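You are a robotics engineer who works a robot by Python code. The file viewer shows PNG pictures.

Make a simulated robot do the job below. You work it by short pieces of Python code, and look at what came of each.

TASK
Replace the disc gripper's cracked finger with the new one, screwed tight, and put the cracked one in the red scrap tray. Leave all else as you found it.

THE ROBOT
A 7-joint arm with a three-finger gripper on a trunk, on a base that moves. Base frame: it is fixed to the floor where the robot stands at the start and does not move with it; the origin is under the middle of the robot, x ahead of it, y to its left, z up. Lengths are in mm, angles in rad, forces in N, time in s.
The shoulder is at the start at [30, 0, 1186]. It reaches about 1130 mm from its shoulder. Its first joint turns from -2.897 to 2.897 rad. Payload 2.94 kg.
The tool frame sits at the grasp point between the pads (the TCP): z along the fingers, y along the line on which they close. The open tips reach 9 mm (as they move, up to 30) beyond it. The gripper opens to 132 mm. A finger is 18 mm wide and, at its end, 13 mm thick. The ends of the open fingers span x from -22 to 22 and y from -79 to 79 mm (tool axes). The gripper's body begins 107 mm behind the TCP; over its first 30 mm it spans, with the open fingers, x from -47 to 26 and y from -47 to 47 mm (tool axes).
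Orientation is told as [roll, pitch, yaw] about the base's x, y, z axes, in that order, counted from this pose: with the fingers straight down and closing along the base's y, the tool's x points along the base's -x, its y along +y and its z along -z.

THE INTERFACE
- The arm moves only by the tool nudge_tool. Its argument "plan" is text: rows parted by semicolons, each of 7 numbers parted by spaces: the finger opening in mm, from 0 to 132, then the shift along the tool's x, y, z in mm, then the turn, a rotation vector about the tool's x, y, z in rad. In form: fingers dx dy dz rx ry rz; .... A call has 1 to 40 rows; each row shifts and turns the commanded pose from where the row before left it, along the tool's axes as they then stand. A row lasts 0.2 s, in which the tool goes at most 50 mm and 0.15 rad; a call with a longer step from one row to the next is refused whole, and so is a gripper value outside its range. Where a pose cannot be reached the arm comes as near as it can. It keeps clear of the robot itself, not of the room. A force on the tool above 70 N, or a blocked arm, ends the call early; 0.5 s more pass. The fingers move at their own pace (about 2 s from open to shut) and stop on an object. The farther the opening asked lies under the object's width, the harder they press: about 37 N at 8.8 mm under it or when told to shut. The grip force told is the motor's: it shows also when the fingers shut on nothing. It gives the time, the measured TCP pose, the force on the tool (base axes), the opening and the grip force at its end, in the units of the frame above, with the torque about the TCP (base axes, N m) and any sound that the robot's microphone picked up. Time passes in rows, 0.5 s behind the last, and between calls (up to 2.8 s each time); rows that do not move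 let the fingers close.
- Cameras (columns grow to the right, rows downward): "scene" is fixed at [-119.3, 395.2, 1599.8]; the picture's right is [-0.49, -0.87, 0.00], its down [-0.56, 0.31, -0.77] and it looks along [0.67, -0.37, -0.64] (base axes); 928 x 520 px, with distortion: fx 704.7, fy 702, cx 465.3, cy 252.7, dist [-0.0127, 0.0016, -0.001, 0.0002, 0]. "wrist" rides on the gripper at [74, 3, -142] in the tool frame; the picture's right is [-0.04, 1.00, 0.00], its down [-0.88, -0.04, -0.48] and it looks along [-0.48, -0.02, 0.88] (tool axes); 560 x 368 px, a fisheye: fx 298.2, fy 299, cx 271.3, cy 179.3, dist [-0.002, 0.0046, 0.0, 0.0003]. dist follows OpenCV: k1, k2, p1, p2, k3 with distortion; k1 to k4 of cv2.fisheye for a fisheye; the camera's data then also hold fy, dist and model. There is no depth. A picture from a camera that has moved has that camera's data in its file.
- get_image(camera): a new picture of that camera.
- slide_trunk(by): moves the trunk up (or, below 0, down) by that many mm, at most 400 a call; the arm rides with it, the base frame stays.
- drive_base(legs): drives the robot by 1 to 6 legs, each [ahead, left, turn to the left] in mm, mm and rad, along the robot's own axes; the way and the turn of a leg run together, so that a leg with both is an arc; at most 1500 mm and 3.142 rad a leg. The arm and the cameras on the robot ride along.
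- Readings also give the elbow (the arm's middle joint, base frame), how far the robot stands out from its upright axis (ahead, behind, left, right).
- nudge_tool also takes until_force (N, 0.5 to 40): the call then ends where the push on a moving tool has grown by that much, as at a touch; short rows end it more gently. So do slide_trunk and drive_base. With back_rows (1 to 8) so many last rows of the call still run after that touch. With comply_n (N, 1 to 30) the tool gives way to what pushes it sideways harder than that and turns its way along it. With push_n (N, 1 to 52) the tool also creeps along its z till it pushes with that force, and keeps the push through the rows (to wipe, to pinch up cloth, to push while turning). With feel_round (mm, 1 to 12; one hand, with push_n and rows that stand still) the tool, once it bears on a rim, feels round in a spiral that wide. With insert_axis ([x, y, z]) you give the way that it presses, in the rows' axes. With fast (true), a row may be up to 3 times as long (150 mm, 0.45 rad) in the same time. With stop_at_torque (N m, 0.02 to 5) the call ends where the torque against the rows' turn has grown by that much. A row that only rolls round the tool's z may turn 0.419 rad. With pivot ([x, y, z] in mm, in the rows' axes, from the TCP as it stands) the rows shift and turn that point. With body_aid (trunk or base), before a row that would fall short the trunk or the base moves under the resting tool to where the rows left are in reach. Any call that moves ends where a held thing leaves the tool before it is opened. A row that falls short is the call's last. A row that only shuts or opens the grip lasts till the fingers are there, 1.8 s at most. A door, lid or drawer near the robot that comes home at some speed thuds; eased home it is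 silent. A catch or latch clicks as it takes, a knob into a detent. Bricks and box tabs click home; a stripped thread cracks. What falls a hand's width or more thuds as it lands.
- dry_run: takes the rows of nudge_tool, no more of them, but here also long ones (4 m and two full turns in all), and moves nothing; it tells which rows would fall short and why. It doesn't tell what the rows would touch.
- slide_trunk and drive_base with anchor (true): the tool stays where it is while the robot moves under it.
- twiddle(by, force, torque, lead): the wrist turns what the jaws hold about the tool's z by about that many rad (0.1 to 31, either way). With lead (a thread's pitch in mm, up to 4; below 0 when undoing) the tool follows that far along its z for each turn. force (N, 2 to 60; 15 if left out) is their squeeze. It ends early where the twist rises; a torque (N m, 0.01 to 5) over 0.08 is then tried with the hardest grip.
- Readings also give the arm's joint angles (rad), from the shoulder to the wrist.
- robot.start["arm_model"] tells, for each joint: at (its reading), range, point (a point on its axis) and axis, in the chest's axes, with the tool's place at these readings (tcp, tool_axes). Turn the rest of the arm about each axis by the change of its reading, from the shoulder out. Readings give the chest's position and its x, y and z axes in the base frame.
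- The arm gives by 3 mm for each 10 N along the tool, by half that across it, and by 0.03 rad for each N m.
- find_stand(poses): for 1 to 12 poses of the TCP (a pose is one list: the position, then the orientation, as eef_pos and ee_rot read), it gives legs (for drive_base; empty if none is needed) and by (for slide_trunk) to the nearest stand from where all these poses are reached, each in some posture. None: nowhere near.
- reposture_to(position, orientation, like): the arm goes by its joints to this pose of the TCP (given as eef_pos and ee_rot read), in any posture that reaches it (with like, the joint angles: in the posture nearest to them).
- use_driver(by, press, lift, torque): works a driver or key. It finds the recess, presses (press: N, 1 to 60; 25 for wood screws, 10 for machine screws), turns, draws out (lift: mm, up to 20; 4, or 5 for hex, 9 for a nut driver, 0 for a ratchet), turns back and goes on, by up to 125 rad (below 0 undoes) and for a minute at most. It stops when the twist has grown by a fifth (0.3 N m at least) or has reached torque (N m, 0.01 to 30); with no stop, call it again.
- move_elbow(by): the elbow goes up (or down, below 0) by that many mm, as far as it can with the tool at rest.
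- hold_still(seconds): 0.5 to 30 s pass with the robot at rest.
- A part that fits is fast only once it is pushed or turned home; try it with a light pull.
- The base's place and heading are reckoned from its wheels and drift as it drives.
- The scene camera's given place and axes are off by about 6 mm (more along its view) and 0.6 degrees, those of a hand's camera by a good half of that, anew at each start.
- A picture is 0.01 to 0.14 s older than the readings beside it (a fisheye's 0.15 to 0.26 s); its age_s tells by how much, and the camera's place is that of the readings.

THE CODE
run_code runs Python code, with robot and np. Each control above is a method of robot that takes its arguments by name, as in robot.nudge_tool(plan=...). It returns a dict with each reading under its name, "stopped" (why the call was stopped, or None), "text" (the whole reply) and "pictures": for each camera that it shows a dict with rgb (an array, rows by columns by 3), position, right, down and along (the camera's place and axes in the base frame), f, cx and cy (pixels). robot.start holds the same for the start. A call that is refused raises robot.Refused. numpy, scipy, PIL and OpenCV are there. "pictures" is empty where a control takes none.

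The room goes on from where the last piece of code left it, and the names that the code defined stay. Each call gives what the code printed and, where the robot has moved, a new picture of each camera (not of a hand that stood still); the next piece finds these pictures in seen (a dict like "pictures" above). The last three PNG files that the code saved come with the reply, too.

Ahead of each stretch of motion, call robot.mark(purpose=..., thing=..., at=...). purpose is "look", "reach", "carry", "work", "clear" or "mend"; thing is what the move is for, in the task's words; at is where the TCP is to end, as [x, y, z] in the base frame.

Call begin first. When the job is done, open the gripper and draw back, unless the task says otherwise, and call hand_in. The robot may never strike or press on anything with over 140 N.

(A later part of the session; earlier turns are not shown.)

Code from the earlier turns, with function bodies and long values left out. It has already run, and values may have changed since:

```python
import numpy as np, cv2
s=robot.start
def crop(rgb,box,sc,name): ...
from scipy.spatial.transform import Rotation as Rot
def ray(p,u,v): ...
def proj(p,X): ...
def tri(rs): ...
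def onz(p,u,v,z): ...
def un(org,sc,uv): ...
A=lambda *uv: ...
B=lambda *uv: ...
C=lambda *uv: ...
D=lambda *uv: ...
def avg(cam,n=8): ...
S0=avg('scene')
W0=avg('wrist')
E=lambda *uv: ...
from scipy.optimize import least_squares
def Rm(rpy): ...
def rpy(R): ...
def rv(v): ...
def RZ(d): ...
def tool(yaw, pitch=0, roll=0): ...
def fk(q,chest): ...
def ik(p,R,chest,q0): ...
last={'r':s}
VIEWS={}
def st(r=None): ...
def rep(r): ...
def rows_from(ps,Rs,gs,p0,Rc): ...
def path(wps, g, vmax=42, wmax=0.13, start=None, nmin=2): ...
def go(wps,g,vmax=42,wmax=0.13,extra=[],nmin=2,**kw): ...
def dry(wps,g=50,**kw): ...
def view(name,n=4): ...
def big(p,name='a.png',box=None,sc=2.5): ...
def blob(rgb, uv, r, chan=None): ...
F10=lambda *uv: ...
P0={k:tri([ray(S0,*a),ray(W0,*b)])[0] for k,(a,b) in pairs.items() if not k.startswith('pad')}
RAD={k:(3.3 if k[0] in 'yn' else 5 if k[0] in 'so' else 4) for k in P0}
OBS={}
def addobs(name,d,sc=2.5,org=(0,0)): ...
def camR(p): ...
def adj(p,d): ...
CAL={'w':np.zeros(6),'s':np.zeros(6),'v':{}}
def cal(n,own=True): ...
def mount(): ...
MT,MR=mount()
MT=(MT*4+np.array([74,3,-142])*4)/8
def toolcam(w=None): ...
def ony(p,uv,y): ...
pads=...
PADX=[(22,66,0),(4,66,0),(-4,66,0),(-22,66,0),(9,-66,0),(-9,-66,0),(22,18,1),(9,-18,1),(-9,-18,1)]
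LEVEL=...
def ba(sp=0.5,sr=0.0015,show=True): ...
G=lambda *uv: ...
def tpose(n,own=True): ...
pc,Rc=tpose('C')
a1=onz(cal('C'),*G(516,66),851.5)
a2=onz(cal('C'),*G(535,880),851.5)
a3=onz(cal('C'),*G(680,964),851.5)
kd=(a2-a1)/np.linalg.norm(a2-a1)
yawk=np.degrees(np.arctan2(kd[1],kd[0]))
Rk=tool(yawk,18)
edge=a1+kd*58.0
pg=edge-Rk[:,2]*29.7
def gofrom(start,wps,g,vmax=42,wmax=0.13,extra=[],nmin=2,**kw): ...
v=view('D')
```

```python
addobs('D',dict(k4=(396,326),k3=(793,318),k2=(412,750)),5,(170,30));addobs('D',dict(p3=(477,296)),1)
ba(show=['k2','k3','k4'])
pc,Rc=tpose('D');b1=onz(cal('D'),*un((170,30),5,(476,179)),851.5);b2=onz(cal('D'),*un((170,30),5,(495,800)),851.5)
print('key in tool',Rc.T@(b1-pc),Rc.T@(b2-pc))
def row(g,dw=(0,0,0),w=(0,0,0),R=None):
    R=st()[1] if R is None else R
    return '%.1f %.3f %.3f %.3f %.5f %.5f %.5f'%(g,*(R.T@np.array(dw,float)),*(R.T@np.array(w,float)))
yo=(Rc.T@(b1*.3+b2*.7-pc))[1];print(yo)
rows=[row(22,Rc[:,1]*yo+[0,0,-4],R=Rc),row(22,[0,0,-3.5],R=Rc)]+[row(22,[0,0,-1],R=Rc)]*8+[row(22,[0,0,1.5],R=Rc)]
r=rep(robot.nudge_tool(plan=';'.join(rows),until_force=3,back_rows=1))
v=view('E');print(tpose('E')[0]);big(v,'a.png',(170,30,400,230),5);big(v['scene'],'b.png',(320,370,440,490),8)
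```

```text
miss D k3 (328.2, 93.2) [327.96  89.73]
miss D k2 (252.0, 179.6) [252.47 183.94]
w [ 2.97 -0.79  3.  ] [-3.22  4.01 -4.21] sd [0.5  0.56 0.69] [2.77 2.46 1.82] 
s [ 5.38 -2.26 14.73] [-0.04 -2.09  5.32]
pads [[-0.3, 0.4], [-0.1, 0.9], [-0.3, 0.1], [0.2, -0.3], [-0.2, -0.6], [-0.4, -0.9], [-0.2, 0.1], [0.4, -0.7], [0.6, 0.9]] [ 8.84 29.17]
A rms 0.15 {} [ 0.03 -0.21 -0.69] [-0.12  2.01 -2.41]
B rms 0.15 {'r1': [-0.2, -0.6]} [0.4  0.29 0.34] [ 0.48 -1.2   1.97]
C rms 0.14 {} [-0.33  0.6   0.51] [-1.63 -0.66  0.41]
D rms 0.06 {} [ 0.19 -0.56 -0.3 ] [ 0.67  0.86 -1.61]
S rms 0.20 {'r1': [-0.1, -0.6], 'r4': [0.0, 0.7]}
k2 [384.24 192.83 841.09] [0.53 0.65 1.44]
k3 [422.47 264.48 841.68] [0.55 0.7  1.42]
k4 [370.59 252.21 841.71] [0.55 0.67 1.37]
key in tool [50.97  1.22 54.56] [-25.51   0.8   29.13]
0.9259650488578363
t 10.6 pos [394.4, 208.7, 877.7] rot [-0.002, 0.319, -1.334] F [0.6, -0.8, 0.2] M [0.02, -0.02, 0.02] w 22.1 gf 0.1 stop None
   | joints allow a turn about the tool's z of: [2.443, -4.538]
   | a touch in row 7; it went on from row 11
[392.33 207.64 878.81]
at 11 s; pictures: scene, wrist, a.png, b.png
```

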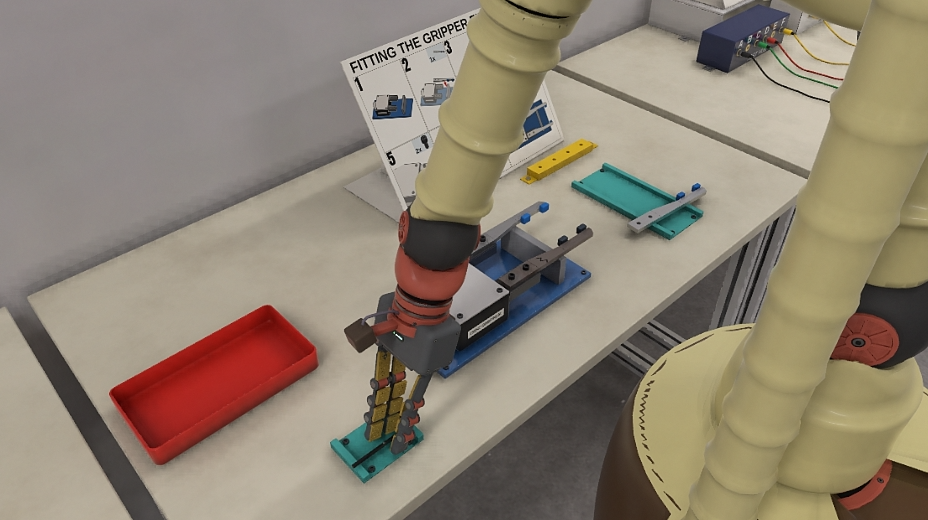

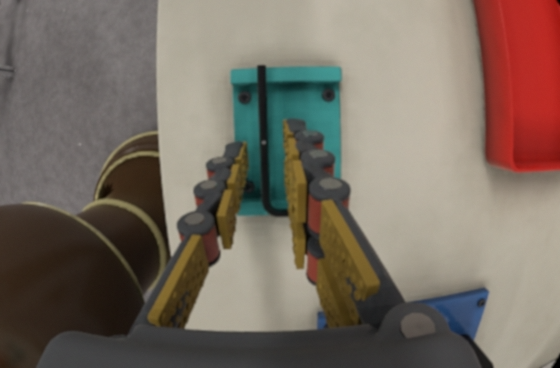

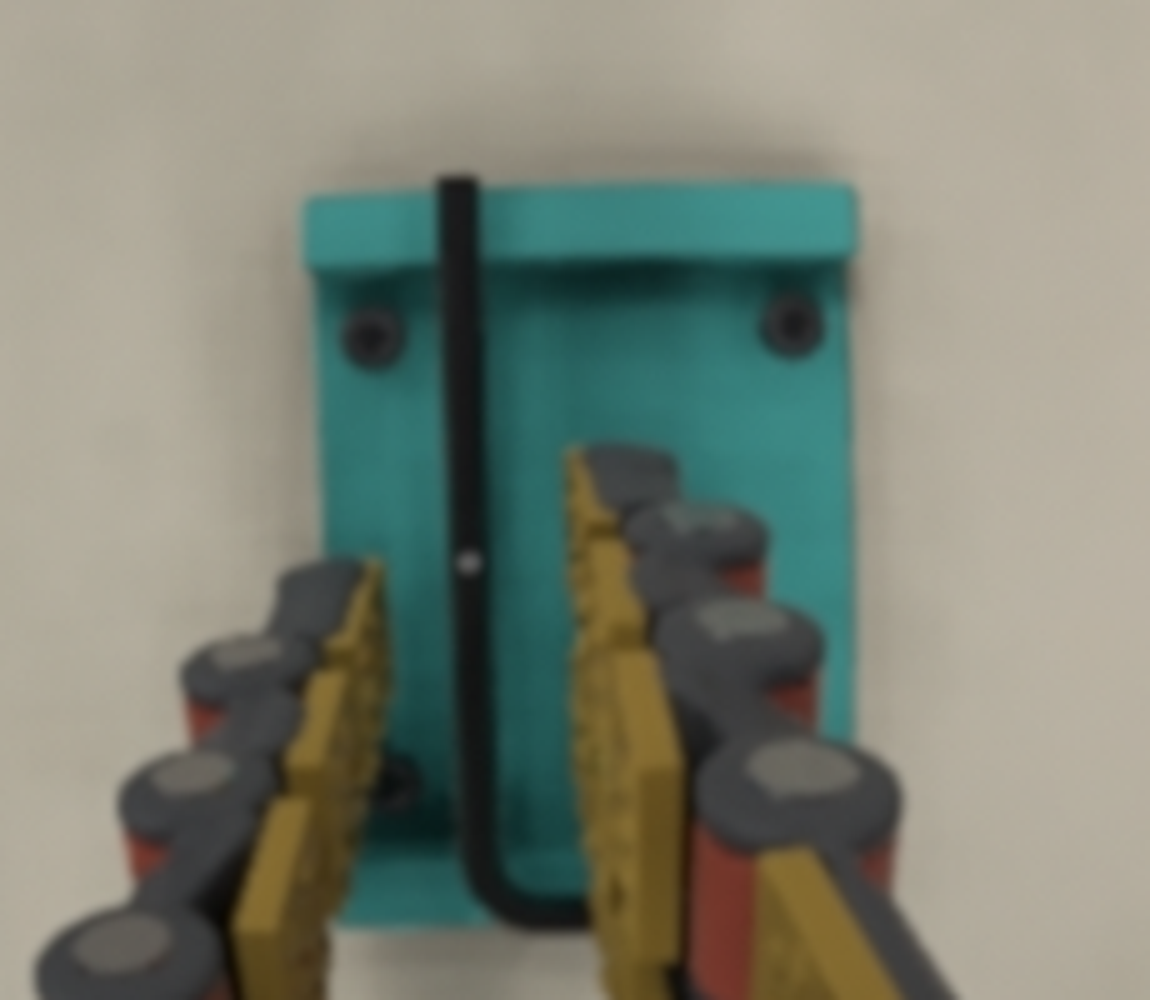

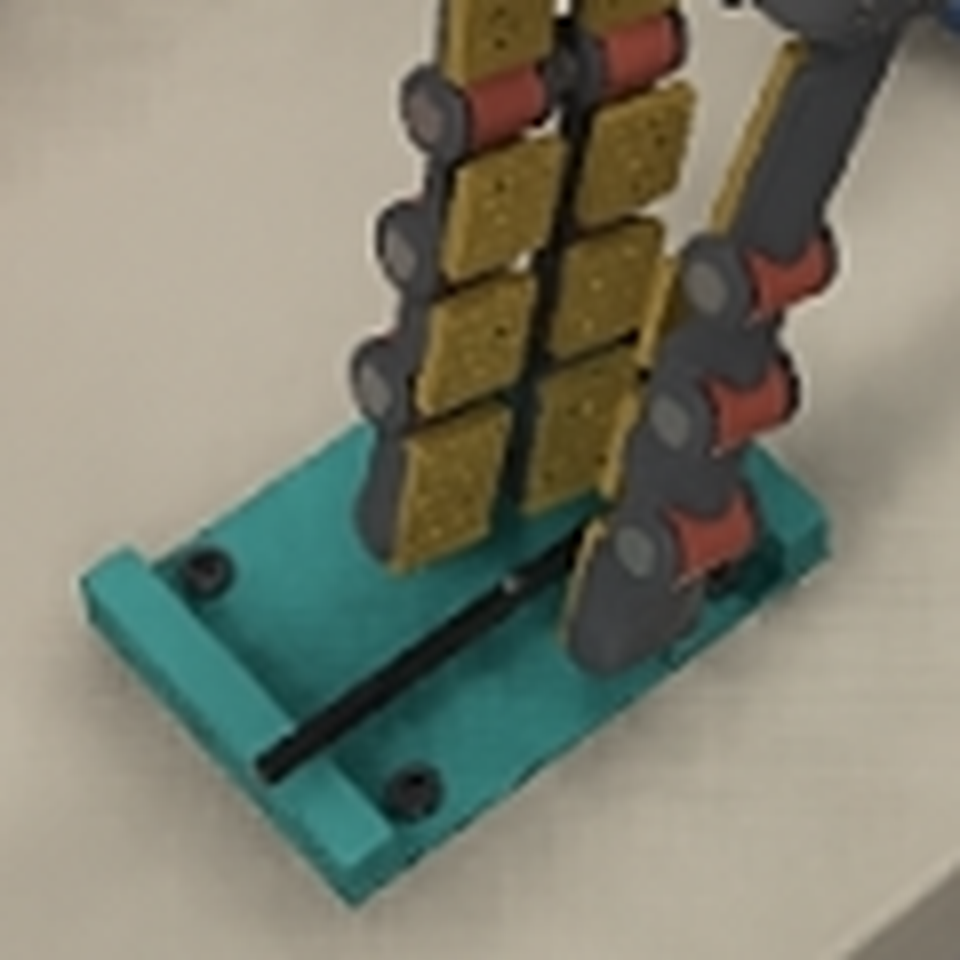

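```python
H=lambda *uv:un((170,30),5,uv)
def addobs(name,d,sc=2.5,org=(0,0),tol=4):
    p=S0 if name=='S' else VIEWS[name]
    for k,uv in d.items():
        uv=un(org,sc,uv) if uv is not None else proj(cal(name),P0[k])[0]
        r=RAD[k]*p['f']/np.linalg.norm(P0[k]-p['position'])
        b=blob(p['rgb'],uv,r)
        if b is None or np.linalg.norm(b-uv)>tol: print('miss',name,k,uv,b);continue
        OBS[(name,k)]=b
def man(name,k,uv): OBS[(name,k)]=np.array(uv,float)
for k in ('k3','k4','k2','k1'): RAD[k]=4.4
man('D','k3',H(793,318));man('D','k4',H(396,326));man('D','k2',H(412,751));man('E','k3',H(792,326));man('E','k4',H(374,337));addobs('E',dict(p3=(482,303)),1)
P0['dot']=np.array([388.7,225.8,854.3]);man('S','dot',F10(640,480));man('C','dot',G(526,525));man('D','dot',H(487,540));man('E','dot',H(468,562))
ba(show=['k2','k3','k4','dot','s1'])
pc,Rc=tpose('E');print(pc)
zc=P0['dot'][2]-2.3
b1=onz(cal('E'),*H(458,179),zc);b2=onz(cal('E'),*H(478,830),zc);t1,t2=Rc.T@(b1-pc),Rc.T@(b2-pc);print(t1,t2,'z at x=0',np.interp(0,[t2[0],t1[0]],[t2[2],t1[2]]))
```

```text
w [ 3.6  -0.65  3.03] [-2.4   0.68 -4.88] sd [0.49 0.54 0.68] [2.67 2.45 1.75] 
s [ 4.56  0.42 16.51] [ 2.02 -0.92  3.5 ]
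pads [[-0.3, 0.4], [-0.1, 0.9], [-0.3, 0.2], [0.2, -0.2], [-0.2, -0.7], [-0.4, -1.0], [-0.3, 0.1], [0.4, -0.7], [0.6, 0.9]] [ 8.85 29.16]
A rms 0.14 {} [ 0.12 -0.12 -1.  ] [-1.04  3.42 -3.35]
B rms 0.14 {'r1': [-0.1, -0.6]} [0.13 0.24 0.45] [ 0.26 -0.31  0.62]
C rms 0.85 {'k2': [-0.0, -1.0], 'k3': [0.2, 1.6], 'k4': [-0.4, 1.9]} [-0.66  0.67  0.36] [-3.05 -1.    0.89]
D rms 0.39 {'k2': [0.0, 1.1]} [-0.05 -0.02 -0.87] [ 0.65 -0.24 -1.57]
E rms 0.15 {} [ 0.82 -0.73  0.48] [ 2.37 -0.04  0.59]
S rms 0.17 {'r4': [0.0, 0.7]}
dot [388.06 224.7  854.04] [0.46 0.52 1.37]
k2 [383.53 192.85 840.32] [0.47 0.59 1.32]
k3 [422.5  263.05 840.25] [0.5  0.59 1.37]
k4 [369.98 250.51 840.67] [0.51 0.57 1.31]
s1 [521.9  -41.97 908.62] [0.63 0.56 1.16]
[392.92 208.78 878.13]
[52.17 -0.73 45.3 ] [-24.23  -1.2   19.72] z at x=0 27.831941226777445
at 11 s; pictures: none, as the robot has not moved
```

```python
man('C','k4',G(409,258));man('C','k3',G(921,251));man('C','k2',G(422,813))
ba(show=['k2','k3','k4','dot','s1'])
robot.mark(purpose='reach',thing='hex key',at=list(pc+[0,0,-1]))
rows=[row(12,Rc[:,1]*-0.8+[0,0,-1.0],R=Rc),row(0),row(0)]
r=rep(robot.nudge_tool(plan=';'.join(rows)))
v=view('F');big(v,'a.png',(170,30,400,230),5);big(v['scene'],'b.png',(320,370,440,490),8)
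```

```text
w [ 3.68 -0.59  3.02] [-2.1   0.25 -5.09] sd [0.49 0.54 0.68] [2.67 2.43 1.76] 
s [ 4.43  0.84 16.34] [ 2.28 -0.85  3.31]
pads [[-0.3, 0.4], [-0.1, 1.0], [-0.3, 0.2], [0.2, -0.2], [-0.2, -0.7], [-0.4, -1.0], [-0.3, 0.1], [0.4, -0.7], [0.6, 0.9]] [ 8.85 29.15]
A rms 0.14 {} [ 0.12 -0.12 -1.09] [-1.25  3.44 -3.36]
B rms 0.14 {'r1': [-0.1, -0.6]} [0.13 0.21 0.45] [ 0.26 -0.14  0.52]
C rms 0.13 {} [-0.55  0.65  0.37] [-2.29 -0.87  1.7 ]
D rms 0.19 {} [-0.08 -0.   -0.88] [ 0.62 -0.37 -1.88]
E rms 0.11 {} [ 0.8  -0.7   0.49] [ 2.35 -0.17  0.25]
S rms 0.18 {'r4': [0.0, 0.7]}
dot [388.04 224.71 853.76] [0.46 0.51 1.34]
k2 [383.35 193.23 840.18] [0.46 0.54 1.33]
k3 [422.54 263.04 839.86] [0.49 0.58 1.36]
k4 [369.8  250.43 840.37] [0.5  0.56 1.3 ]
s1 [521.92 -41.93 908.44] [0.63 0.56 1.16]
t 12.0 pos [392.4, 209.2, 878.0] rot [-0.002, 0.319, -1.334] F [0.3, -0.1, 0.7] M [-0.01, 0.01, -0.01] w 6.0 gf 35.8 stop None
   | mean force: [-0.18, -0.04, -0.11]
   | joints allow a turn about the tool's z of: [2.443, -4.538]
at 12 s; pictures: scene, wrist, a.png, b.png
```

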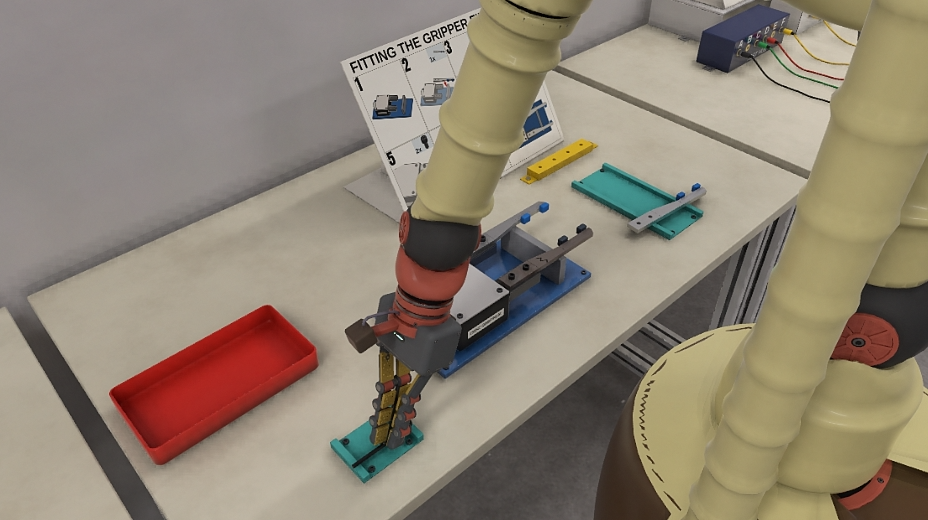

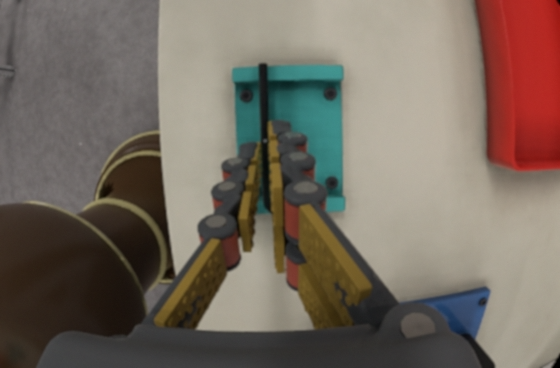

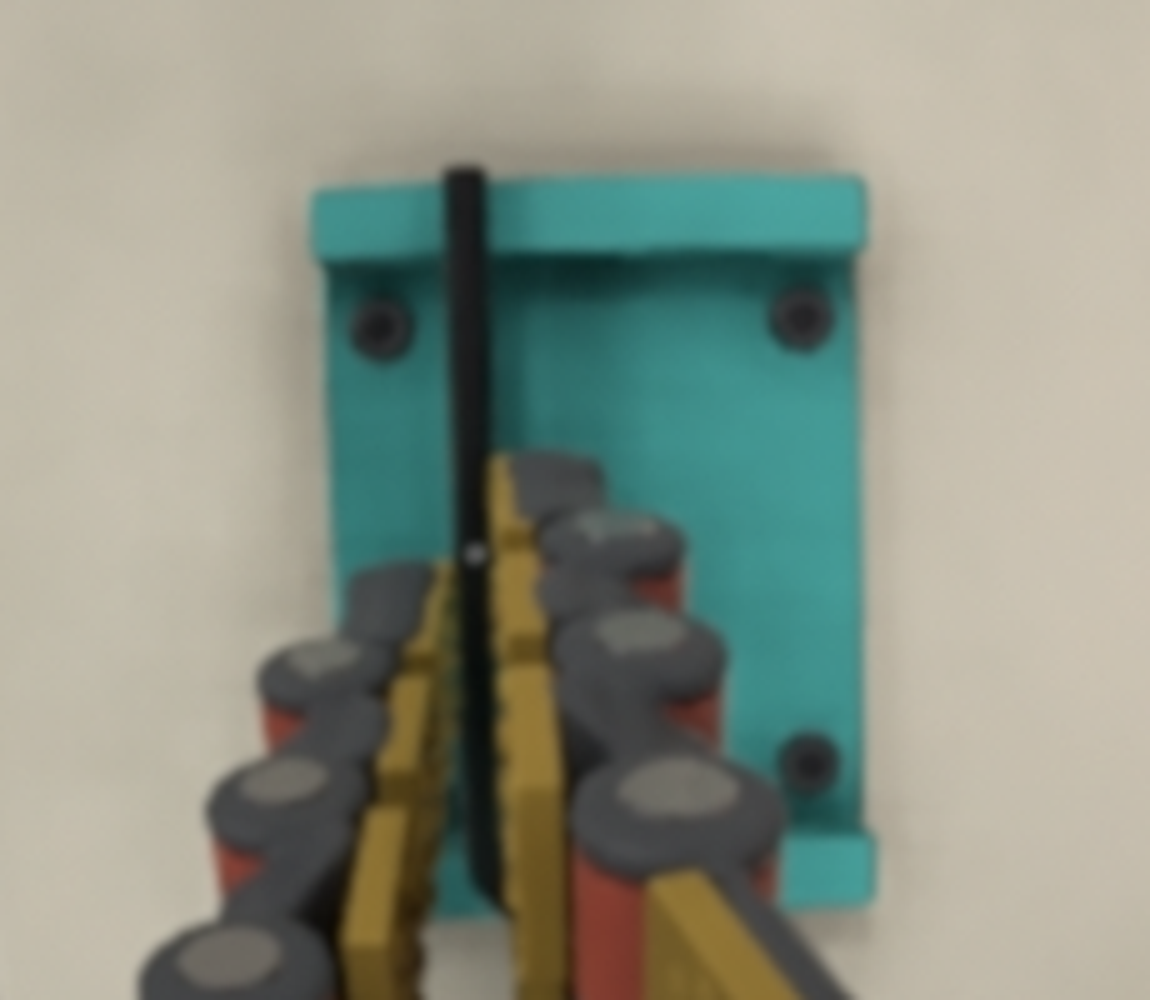

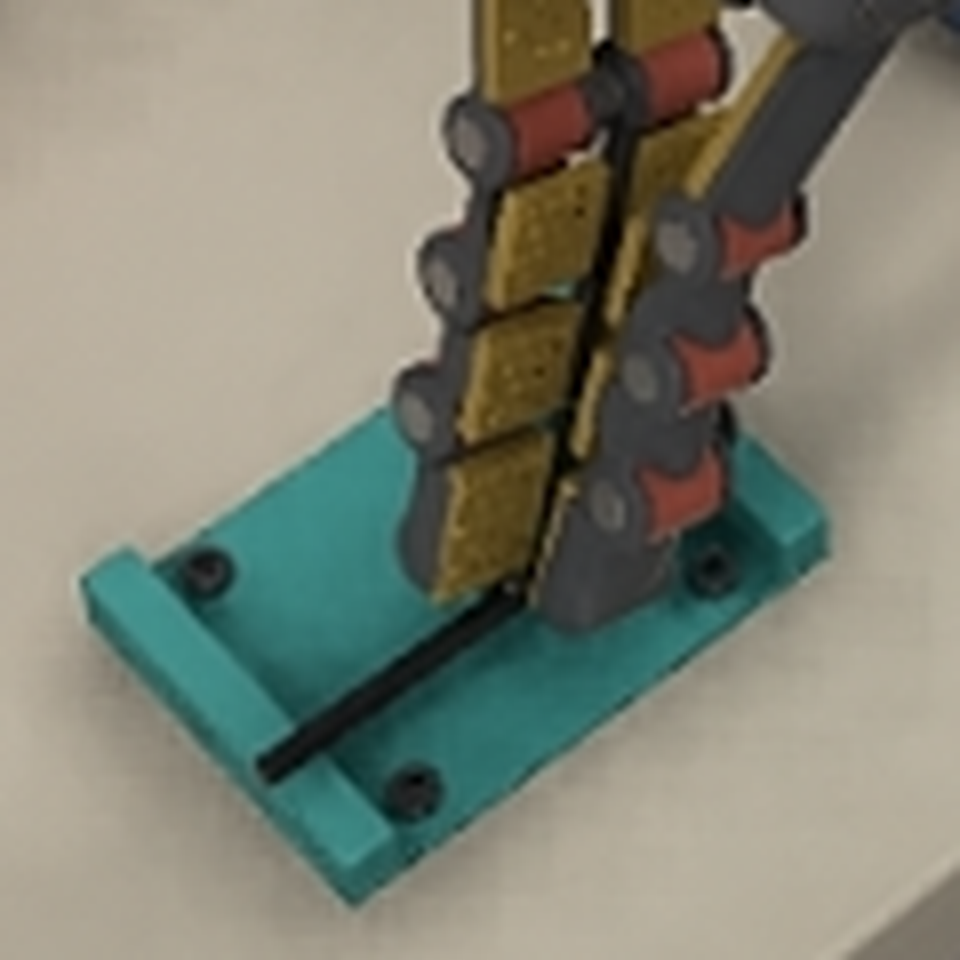

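```python
man('F','k3',H(801,318));man('F','k4',H(382,328));man('F','dot',H(475,552));man('F','k1',H(808,764));OBS[('S','k1')]=np.array(F10(628,210))
ba(show=['k1','dot'])
pc,Rc=tpose('F');KEYGRIP=(pc,Rc)
zc=P0['dot'][2]-2.5
b1=onz(cal('F'),*H(465,170),zc);b2=onz(cal('F'),*H(484,830),zc);kt,t2=Rc.T@(b1-pc),Rc.T@(b2-pc);ka=(kt-t2)/np.linalg.norm(kt-t2);print(pc,'tip',kt,'axis',ka)
KEY0=dict(tip=b1,dir=(b2-b1)/np.linalg.norm(b2-b1))
CH=np.array(last['r']['chest position']);qn=np.array(last['r']['joint angles'])
Ry=tool(-4,-71.7);print(Ry@ka)
py=P0['y1']+[0,0,70]-Ry@kt;print(py)
pl=pc+[15,-15,130];Rl=tool(-70,10)
q1,e=ik(pl,Rl,CH,qn);q2,e2=ik(py,Ry,CH,np.array([0.38,0.4,0.8,1.5,-0.4,-0.9,0.1]));print(q1,e,q2,e2)
for t in np.linspace(0,1,9):
    p,R,pts=fk(q1+(q2-q1)*t,CH);print(p,'tip',p+R@kt,'cam',p+R@[97,3,-155])
```

```text
w [ 3.7  -0.57  3.01] [-2.04  0.18 -5.44] sd [0.48 0.54 0.68] [2.65 2.4  1.73] 
s [ 4.53  1.04 15.73] [ 2.31 -1.07  3.13]
pads [[-0.3, 0.4], [-0.1, 1.0], [-0.3, 0.2], [0.2, -0.2], [-0.2, -0.7], [-0.4, -1.1], [-0.3, 0.1], [0.4, -0.7], [0.6, 0.9]] [ 8.85 29.13]
A rms 0.15 {} [ 0.09 -0.12 -1.14] [-1.33  3.25 -3.24]
B rms 0.14 {'r1': [-0.1, -0.6]} [0.16 0.16 0.45] [ 0.39 -0.12  0.52]
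C rms 0.16 {} [-0.67  0.51  0.36] [-2.03 -0.97  1.72]
D rms 0.18 {} [-0.22 -0.2  -0.87] [ 0.83 -0.45 -1.86]
E rms 0.06 {} [ 0.64 -0.92  0.53] [ 2.42 -0.18  0.31]
F rms 0.15 {} [ 0.29  0.41 -0.02] [-0.34  0.2  -0.17]
S rms 0.18 {'r4': [0.0, 0.7]}
dot [387.77 224.94 853.63] [0.4  0.47 1.27]
k1 [436.18 206.01 839.76] [0.49 0.49 1.33]
[391.99 207.8  877.77] tip [53.23  0.14 45.58] axis [0.95 0.01 0.31]
[-0.    0.01 -1.  ]
[ 786.67 -289.27  988.32]
[-0.67 -0.08  0.62  1.97  0.3   0.6   1.65] 0.002418520443054309 [ 0.36  0.31  0.86  1.65 -0.35 -0.94  0.12] 0.00020768674793550908
[ 406.99  192.8  1007.77] tip [386.48 249.55 972.12] cam [ 386.34  258.3  1177.26]
[496.61 157.7  987.85] tip [478.26 212.8  948.62] cam [ 436.01  218.11 1149.47]
[577.99 109.95 974.57] tip [562.41 161.76 930.03] cam [ 480.6   167.51 1118.26]
[648.35  52.25 967.19] tip [636.7   99.05 916.34] cam [ 519.79  107.57 1084.91]
[705.64 -12.52 964.8 ] tip [699.4   27.48 907.59] cam [ 553.06   39.6  1051.1 ]
[748.59 -81.54 966.52] tip [749.23 -50.08 903.9 ] cam [ 579.66  -34.73 1018.65]
[ 776.48 -152.19  971.48] tip [ 785.23 -130.78  905.32] cam [ 598.66 -113.35  989.25]
[ 789.11 -222.11  978.95] tip [ 806.7  -211.92  911.88] cam [ 609.01 -193.92  964.34]
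[ 786.67 -289.27  988.32] tip [ 813.17 -290.98  923.47] cam [ 609.69 -273.89  944.89]
at 12 s; pictures: none, as the robot has not moved
```

```python
py=P0['y1']+[-15,0,125]-Ry@kt
pl=np.array([470,70,1075.]);Rl=tool(-52,0)
q1,e=ik(pl,Rl,CH,qn);q2,e2=ik(py,Ry,CH,np.array([0.38,0.3,0.8,1.5,-0.4,-0.9,0.1]));print(q1,e,q2,e2)
for t in np.linspace(0,1,7):
    p,R,pts=fk(q1+(q2-q1)*t,CH);print(p,'tip',p+R@kt,'cam',p+R@[97,3,-155])
robot.mark(purpose='carry',thing='hex key',at=list(py))
gofrom((pc,Rc),[(pc+[0,0,45],Rc),(pc+[20,-35,140],tool(-70,11)),(pl,Rl)],0)
v=view('G');big(v);print(last['r']['joint angles'])
```

```text
[-0.45 -0.21  0.61  1.92  0.    0.82  1.35] 0.0015794571908376521 [ 0.38  0.16  0.85  1.73 -0.38 -0.87  0.16] 0.00025567201109413025
[ 470.   70. 1075.] tip [ 437.34  112.04 1029.42] cam [ 412.64  148.28 1230.  ]
[ 560.84   30.92 1047.85] tip [533.97  70.57 996.7 ] cam [ 463.38   97.26 1187.65]
[ 639.78  -22.04 1031.08] tip [620.3   13.02 973.62] cam [ 507.4    34.82 1143.72]
[ 702.59  -84.58 1023.58] tip [692.49 -56.21 960.31] cam [ 543.82  -36.5  1100.54]
[ 746.46 -152.46 1024.03] tip [ 747.62 -132.66  956.81] cam [ 571.51 -113.85 1060.68]
[ 769.74 -221.8  1031.06] tip [ 783.44 -212.17  963.01] cam [ 589.03 -194.07 1026.52]
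[ 771.67 -289.27 1043.32] tip [ 798.17 -290.98  978.47] cam [ 594.69 -273.89  999.89]
t 14.3 pos [469.9, 68.8, 1074.5] rot [0.005, -0.003, -0.911] F [-0.6, 0.5, -0.1] M [-0.03, -0.08, 0.0] w 6.0 gf 35.5 stop None
   | joints allow a turn about the tool's z of: [1.571, -4.363]
[-0.456, -0.054, 0.326, 2.105, -0.002, 0.756, 1.368]
at 14 s; pictures: scene, wrist, a.png
```

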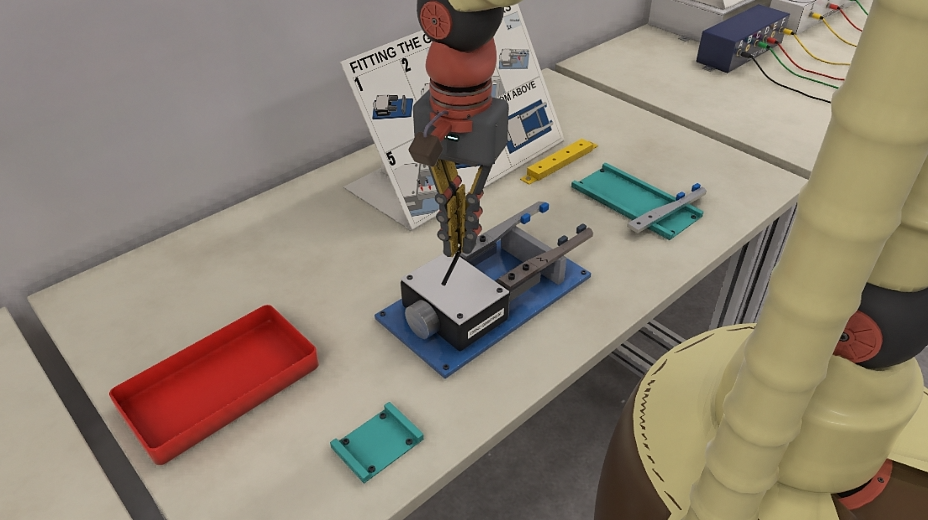

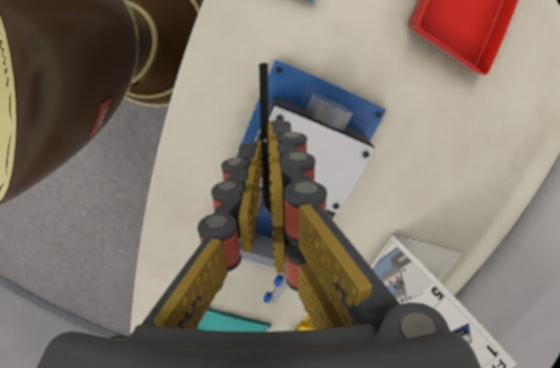

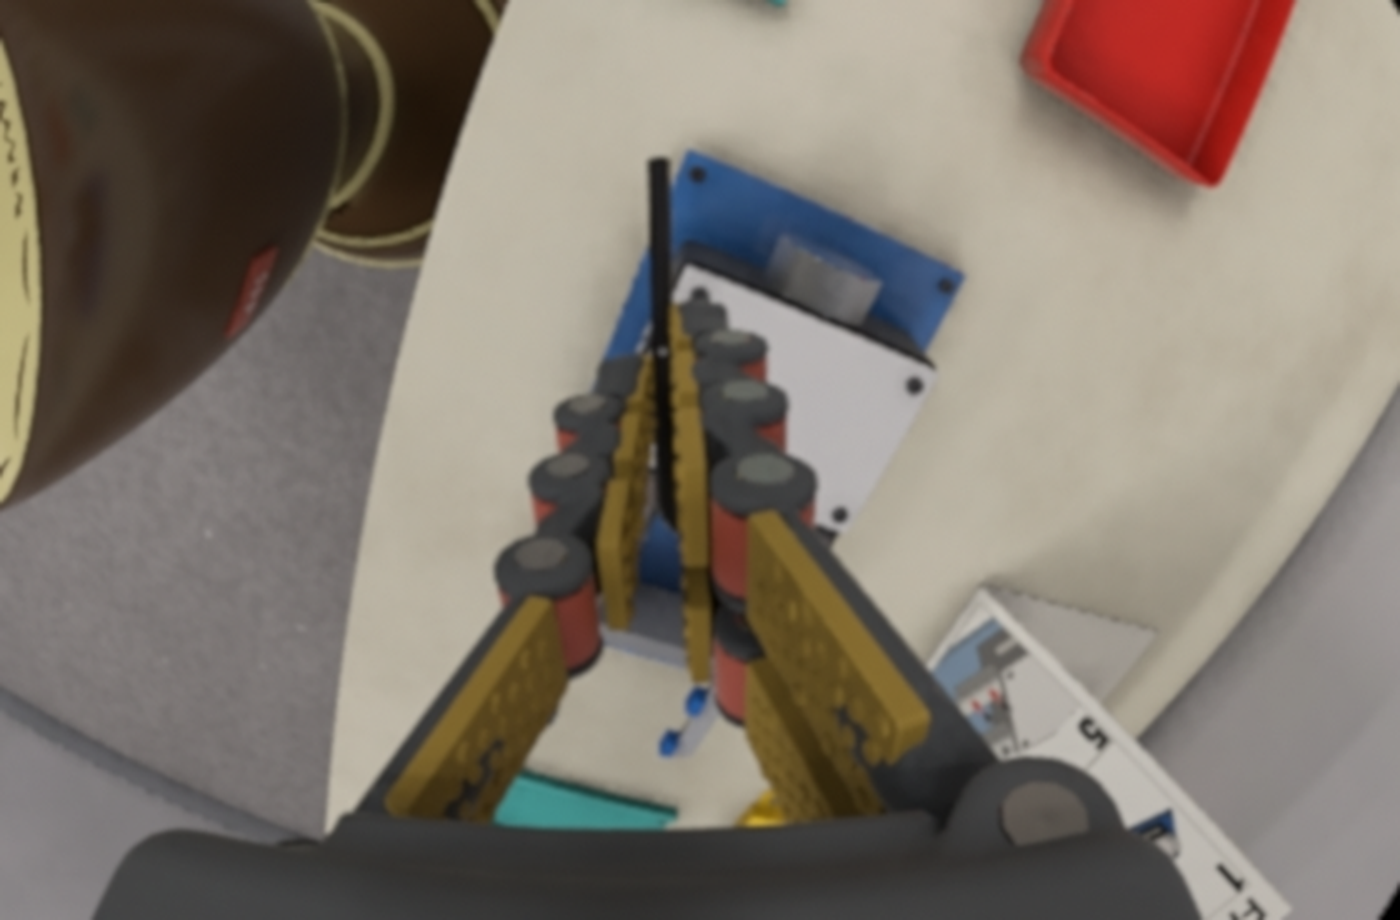

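```python
addobs('G',dict(p2=(697,174),p3=(945,286),c3=(914,385),c4=(840,515)))
q2,e2=ik(py,Ry,CH,np.array([0.38,0.3,0.6,1.8,-0.4,-0.9,0.1]));print(q2)
r=rep(robot.reposture_to(position=list(py),orientation=list(rpy(Ry)),like=list(q2)))
v=view('H');big(v);print(last['r']['joint angles']);big(v['scene'],'b.png',(470,20,670,220),5)
```

```text
[ 0.38  0.29  0.64  1.87 -0.37 -0.92  0.13]
Traceback (most recent call last):
  File "code21", line 4, in <module>
    r=rep(robot.reposture_to(position=list(py),orientation=list(rpy(Ry)),like=list(q2)))
          ~~~~~~~~~~~~~~~~~~^^^^^^^^^^^^^^^^^^^^^^^^^^^^^^^^^^^^^^^^^^^^^^^^^^^^^^^^^^^
Refused: it found no way there; nothing moved
at 14 s; pictures: scene, wrist
```

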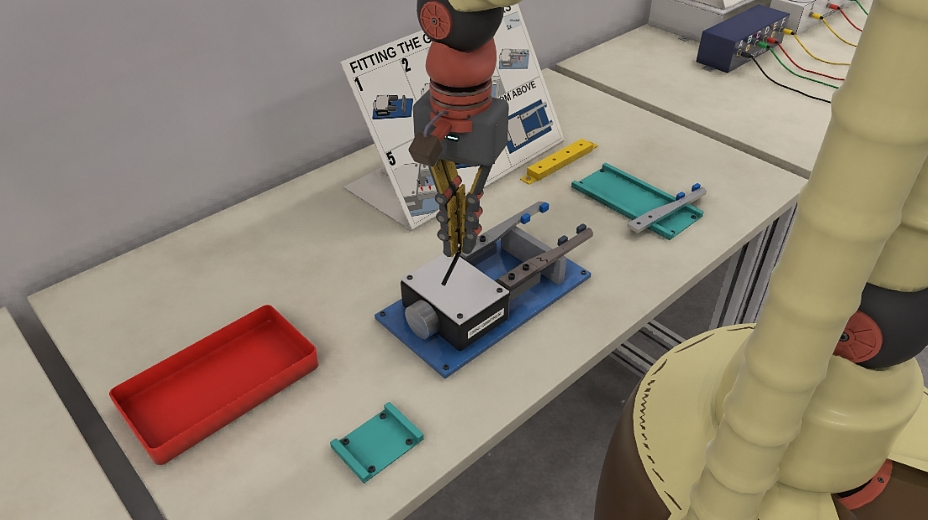

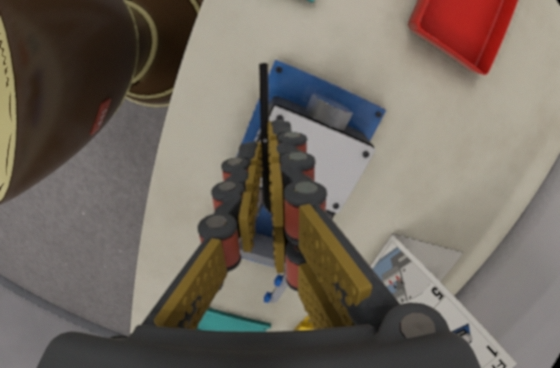

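```python
qn=np.array(last['r']['joint angles']);CH=np.array(last['r']['chest position'])
def jwps(qa,qb,n=10,lift=0,q5t=(0.75,1)):
    pa,Ra=st();pf,Rf,_=fk(qa,CH);out=[]
    for t in np.linspace(0,1,n+1)[1:]:
        q=qa+(qb-qa)*t;q[4]=qa[4]+(qb[4]-qa[4])*np.clip((t-q5t[0])/(q5t[1]-q5t[0]),0,1)
        p,R,_=fk(q,CH);out.append((p+(pa-pf)*(1-t)+[0,0,lift*np.sin(np.pi*t)],R))
    return out
wp=jwps(qn,q2,10,20,(0.62,1))
for p,R in wp: print(p,p+R@kt)
dry(wp,0)
```

```text
[ 523.16   53.62 1063.7 ] [ 494.93   96.57 1016.07]
[ 574.6    30.2  1055.88] [ 550.89   73.02 1005.73]
[ 622.63   -1.21 1050.44] [604.25  40.5  997.21]
[ 665.72  -40.1  1046.83] [653.46  -0.6  990.25]
[ 702.43  -85.61 1044.59] [697.   -49.62 984.7 ]
[ 731.52 -136.67 1043.4 ] [ 733.41 -105.6   980.61]
[ 752.69 -183.55 1042.92] [ 760.16 -160.66  977.11]
[ 766.2  -224.39 1042.62] [ 779.42 -210.22  975.27]
[ 772.07 -260.2  1042.4 ] [ 791.68 -254.35  975.37]
[ 770.37 -291.07 1042.52] [ 796.87 -292.78  977.67]
every row is in reach
at 14 s; pictures: scene, wrist
```

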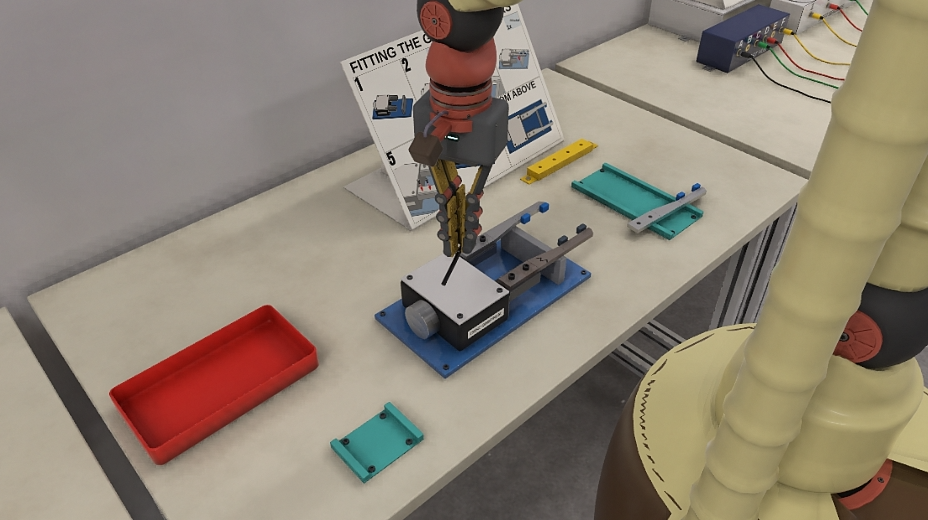

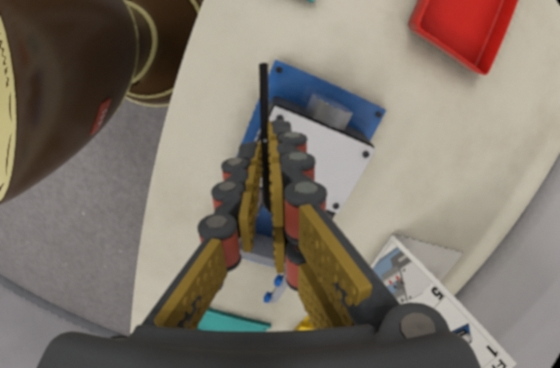

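```python
robot.mark(purpose='carry',thing='hex key',at=list(py))
wp[-1]=(py,Ry)
go(wp,0)
v=view('H');big(v);print(last['r']['joint angles']);big(v['scene'],'b.png',(470,20,670,220),5)
```

```text
t 18.2 pos [770.9, -288.6, 1042.3] rot [-0.007, -1.248, -0.063] F [0.0, 0.0, 0.4] M [0.01, 0.01, 0.01] w 6.0 gf 35.7 stop None
   | joints allow a turn about the tool's z of: [2.793, -3.316]
[0.368, -0.302, 1.55, 1.243, -0.482, -0.646, 0.298]
at 18 s; pictures: scene, wrist, a.png, b.png
```

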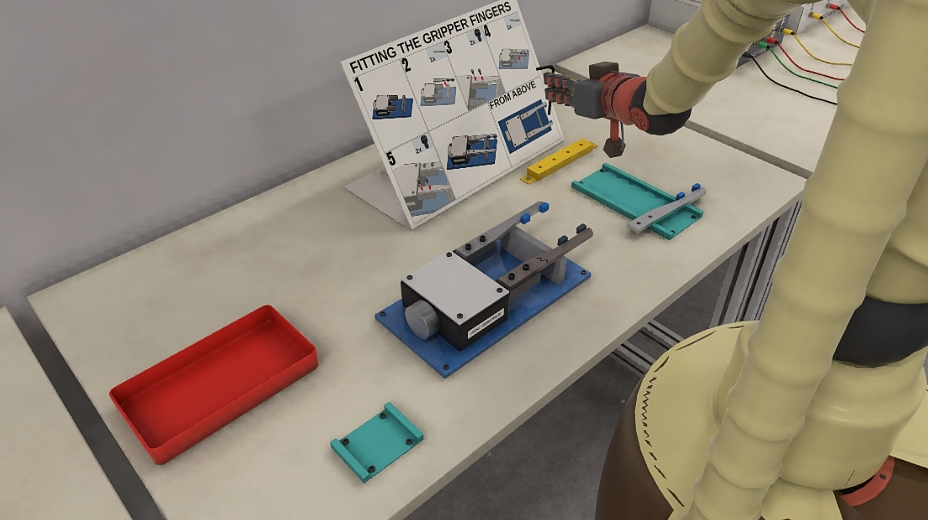

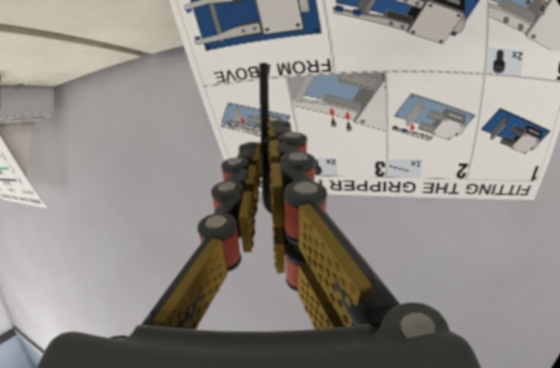

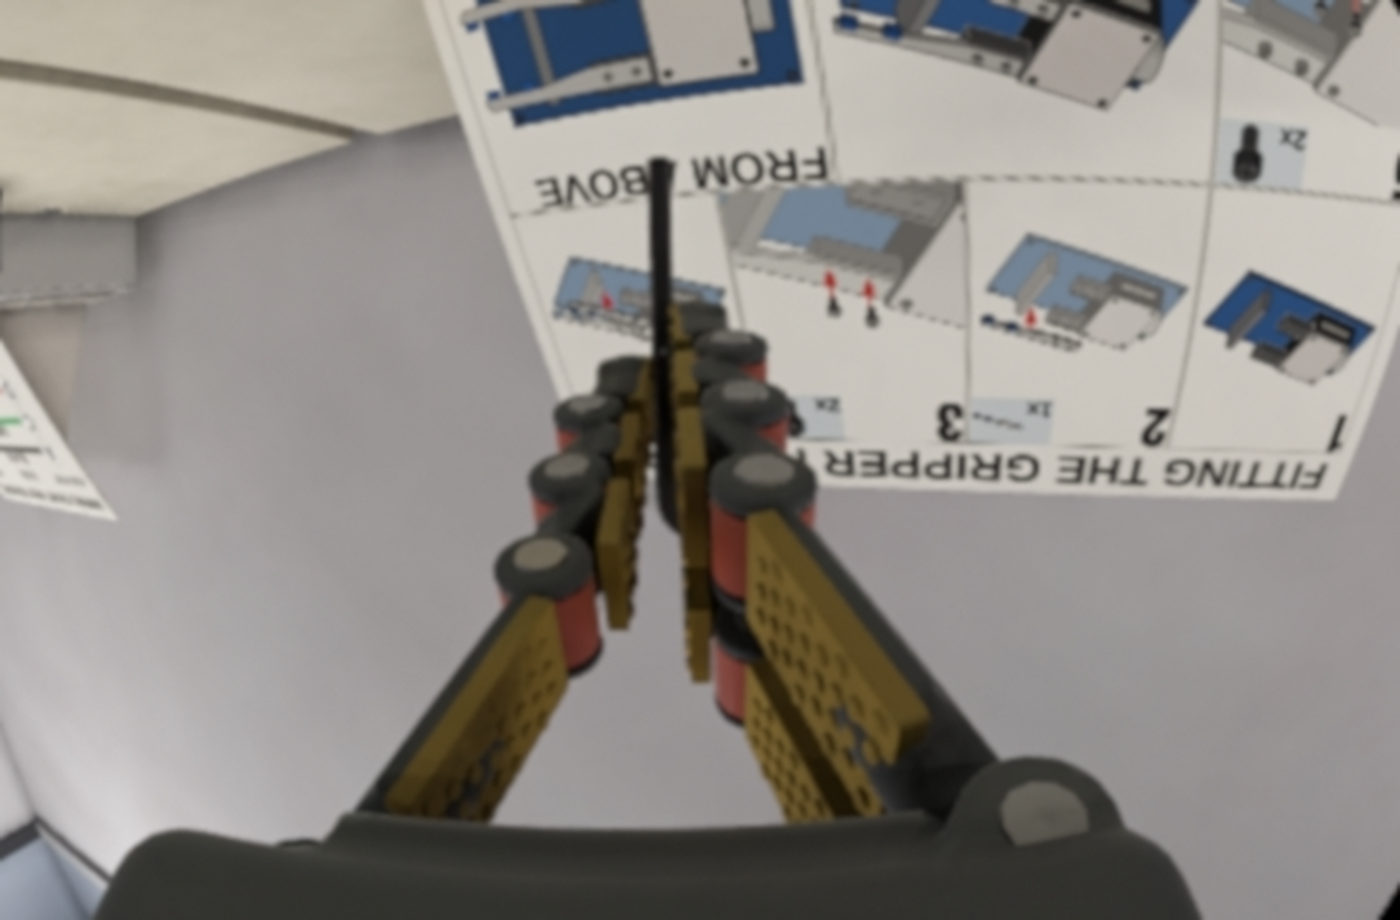

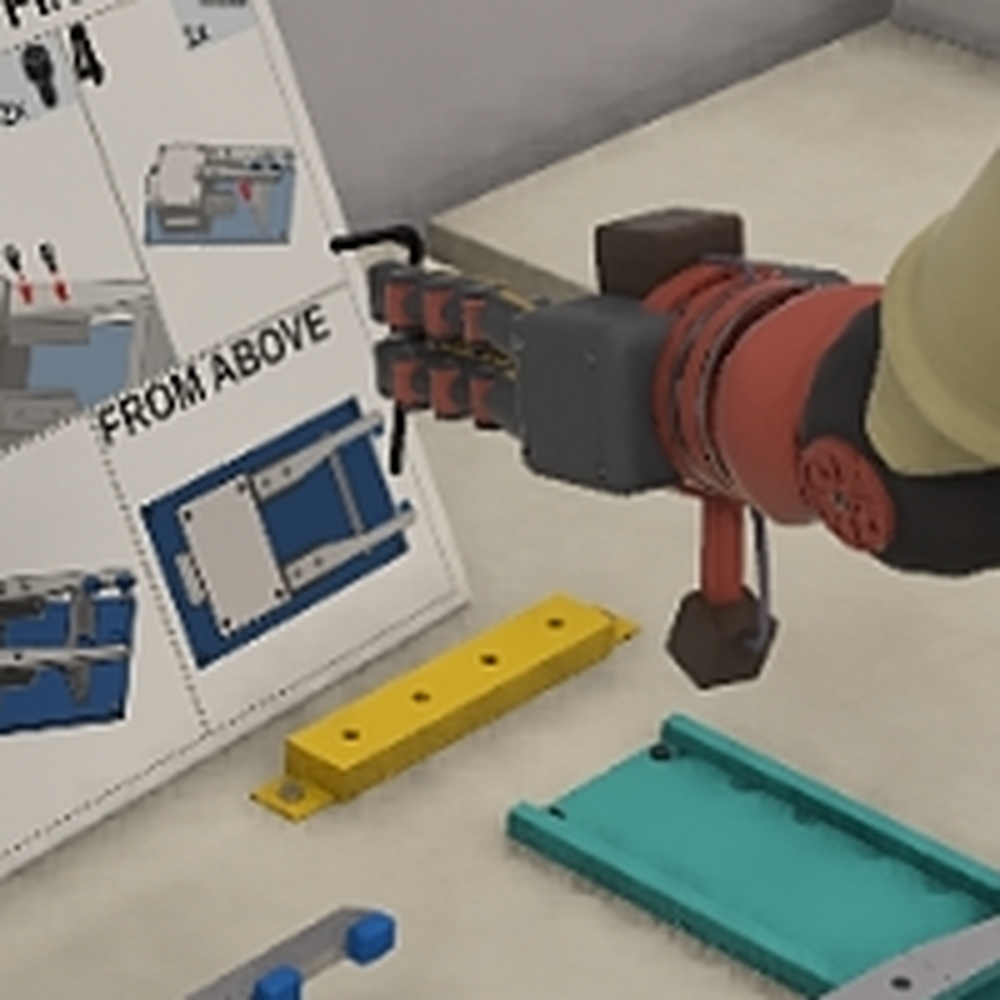

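```python
pc,Rc=tpose('H');J=lambda *uv:un((470,20),5,uv)
def toJ(X,org=(470,20),sc=5,n='S'): return (proj(cal(n),X)+.5-np.array(org))*sc-.5
print('tip',toJ(pc+Rc@kt),'bend',toJ(pc+Rc@(kt-ka*92)),'axis',Rc@ka)
print('lens',toJ(cal('H')['position']))
for nm,uv in [('low',(705,688)),('left',(668,645)),('right',(775,650)),('r2',(757,680)),('top',(690,590))]:
    o,d=ray(cal('S'),*J(*uv));o,d=Rc.T@(o-pc),Rc.T@d
    print(nm,[(o+d*(y-o[1])/d[1]).round(0).tolist() for y in(-10,5,20)])
o,d=ray(cal('S'),*J(396,471));X,e=tri([(o,d),ray(cal('H'),*H(465,170))]);print(Rc.T@(X-pc),e,kt)
```

```text
tip [[398.31 460.24]] bend [[419.44 217.11]] axis [-0.    0.01 -1.  ]
lens [[685.25 607.39]]
low [[107.0, -10.0, -122.0], [99.0, 5.0, -145.0], [91.0, 20.0, -167.0]]
left [[96.0, -10.0, -103.0], [89.0, 5.0, -126.0], [81.0, 20.0, -149.0]]
right [[87.0, -10.0, -162.0], [80.0, 5.0, -183.0], [72.0, 20.0, -205.0]]
r2 [[99.0, -10.0, -151.0], [91.0, 5.0, -173.0], [83.0, 20.0, -195.0]]
top [[75.0, -10.0, -117.0], [68.0, 5.0, -140.0], [61.0, 20.0, -162.0]]
[54.94  1.26 43.85] [1.8, 1.8] [53.23  0.14 45.58]
at 18 s; pictures: none, as the robot has not moved
```

```python
py=P0['y1']+[0,0,25]-Ry@kt
robot.mark(purpose='carry',thing='hex key',at=list(py))
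gofrom((pc,Rc),[(py,Ry)],0,vmax=30)
v=view('I');big(v,'a.png',(130,0,400,160),5);print(last['r']['joint angles']);big(v['scene'],'b.png',(490,90,660,220),7)
```

```text
t 20.2 pos [790.7, -288.3, 942.1] rot [-0.001, -1.249, -0.068] F [-0.3, 0.2, -0.6] M [-0.03, 0.0, -0.01] w 6.0 gf 35.3 stop None
   | joints allow a turn about the tool's z of: [2.793, -3.142]
[0.353, -0.021, 1.607, 1.035, -0.394, -0.759, 0.202]
at 20 s; pictures: scene, wrist, a.png, b.png
```

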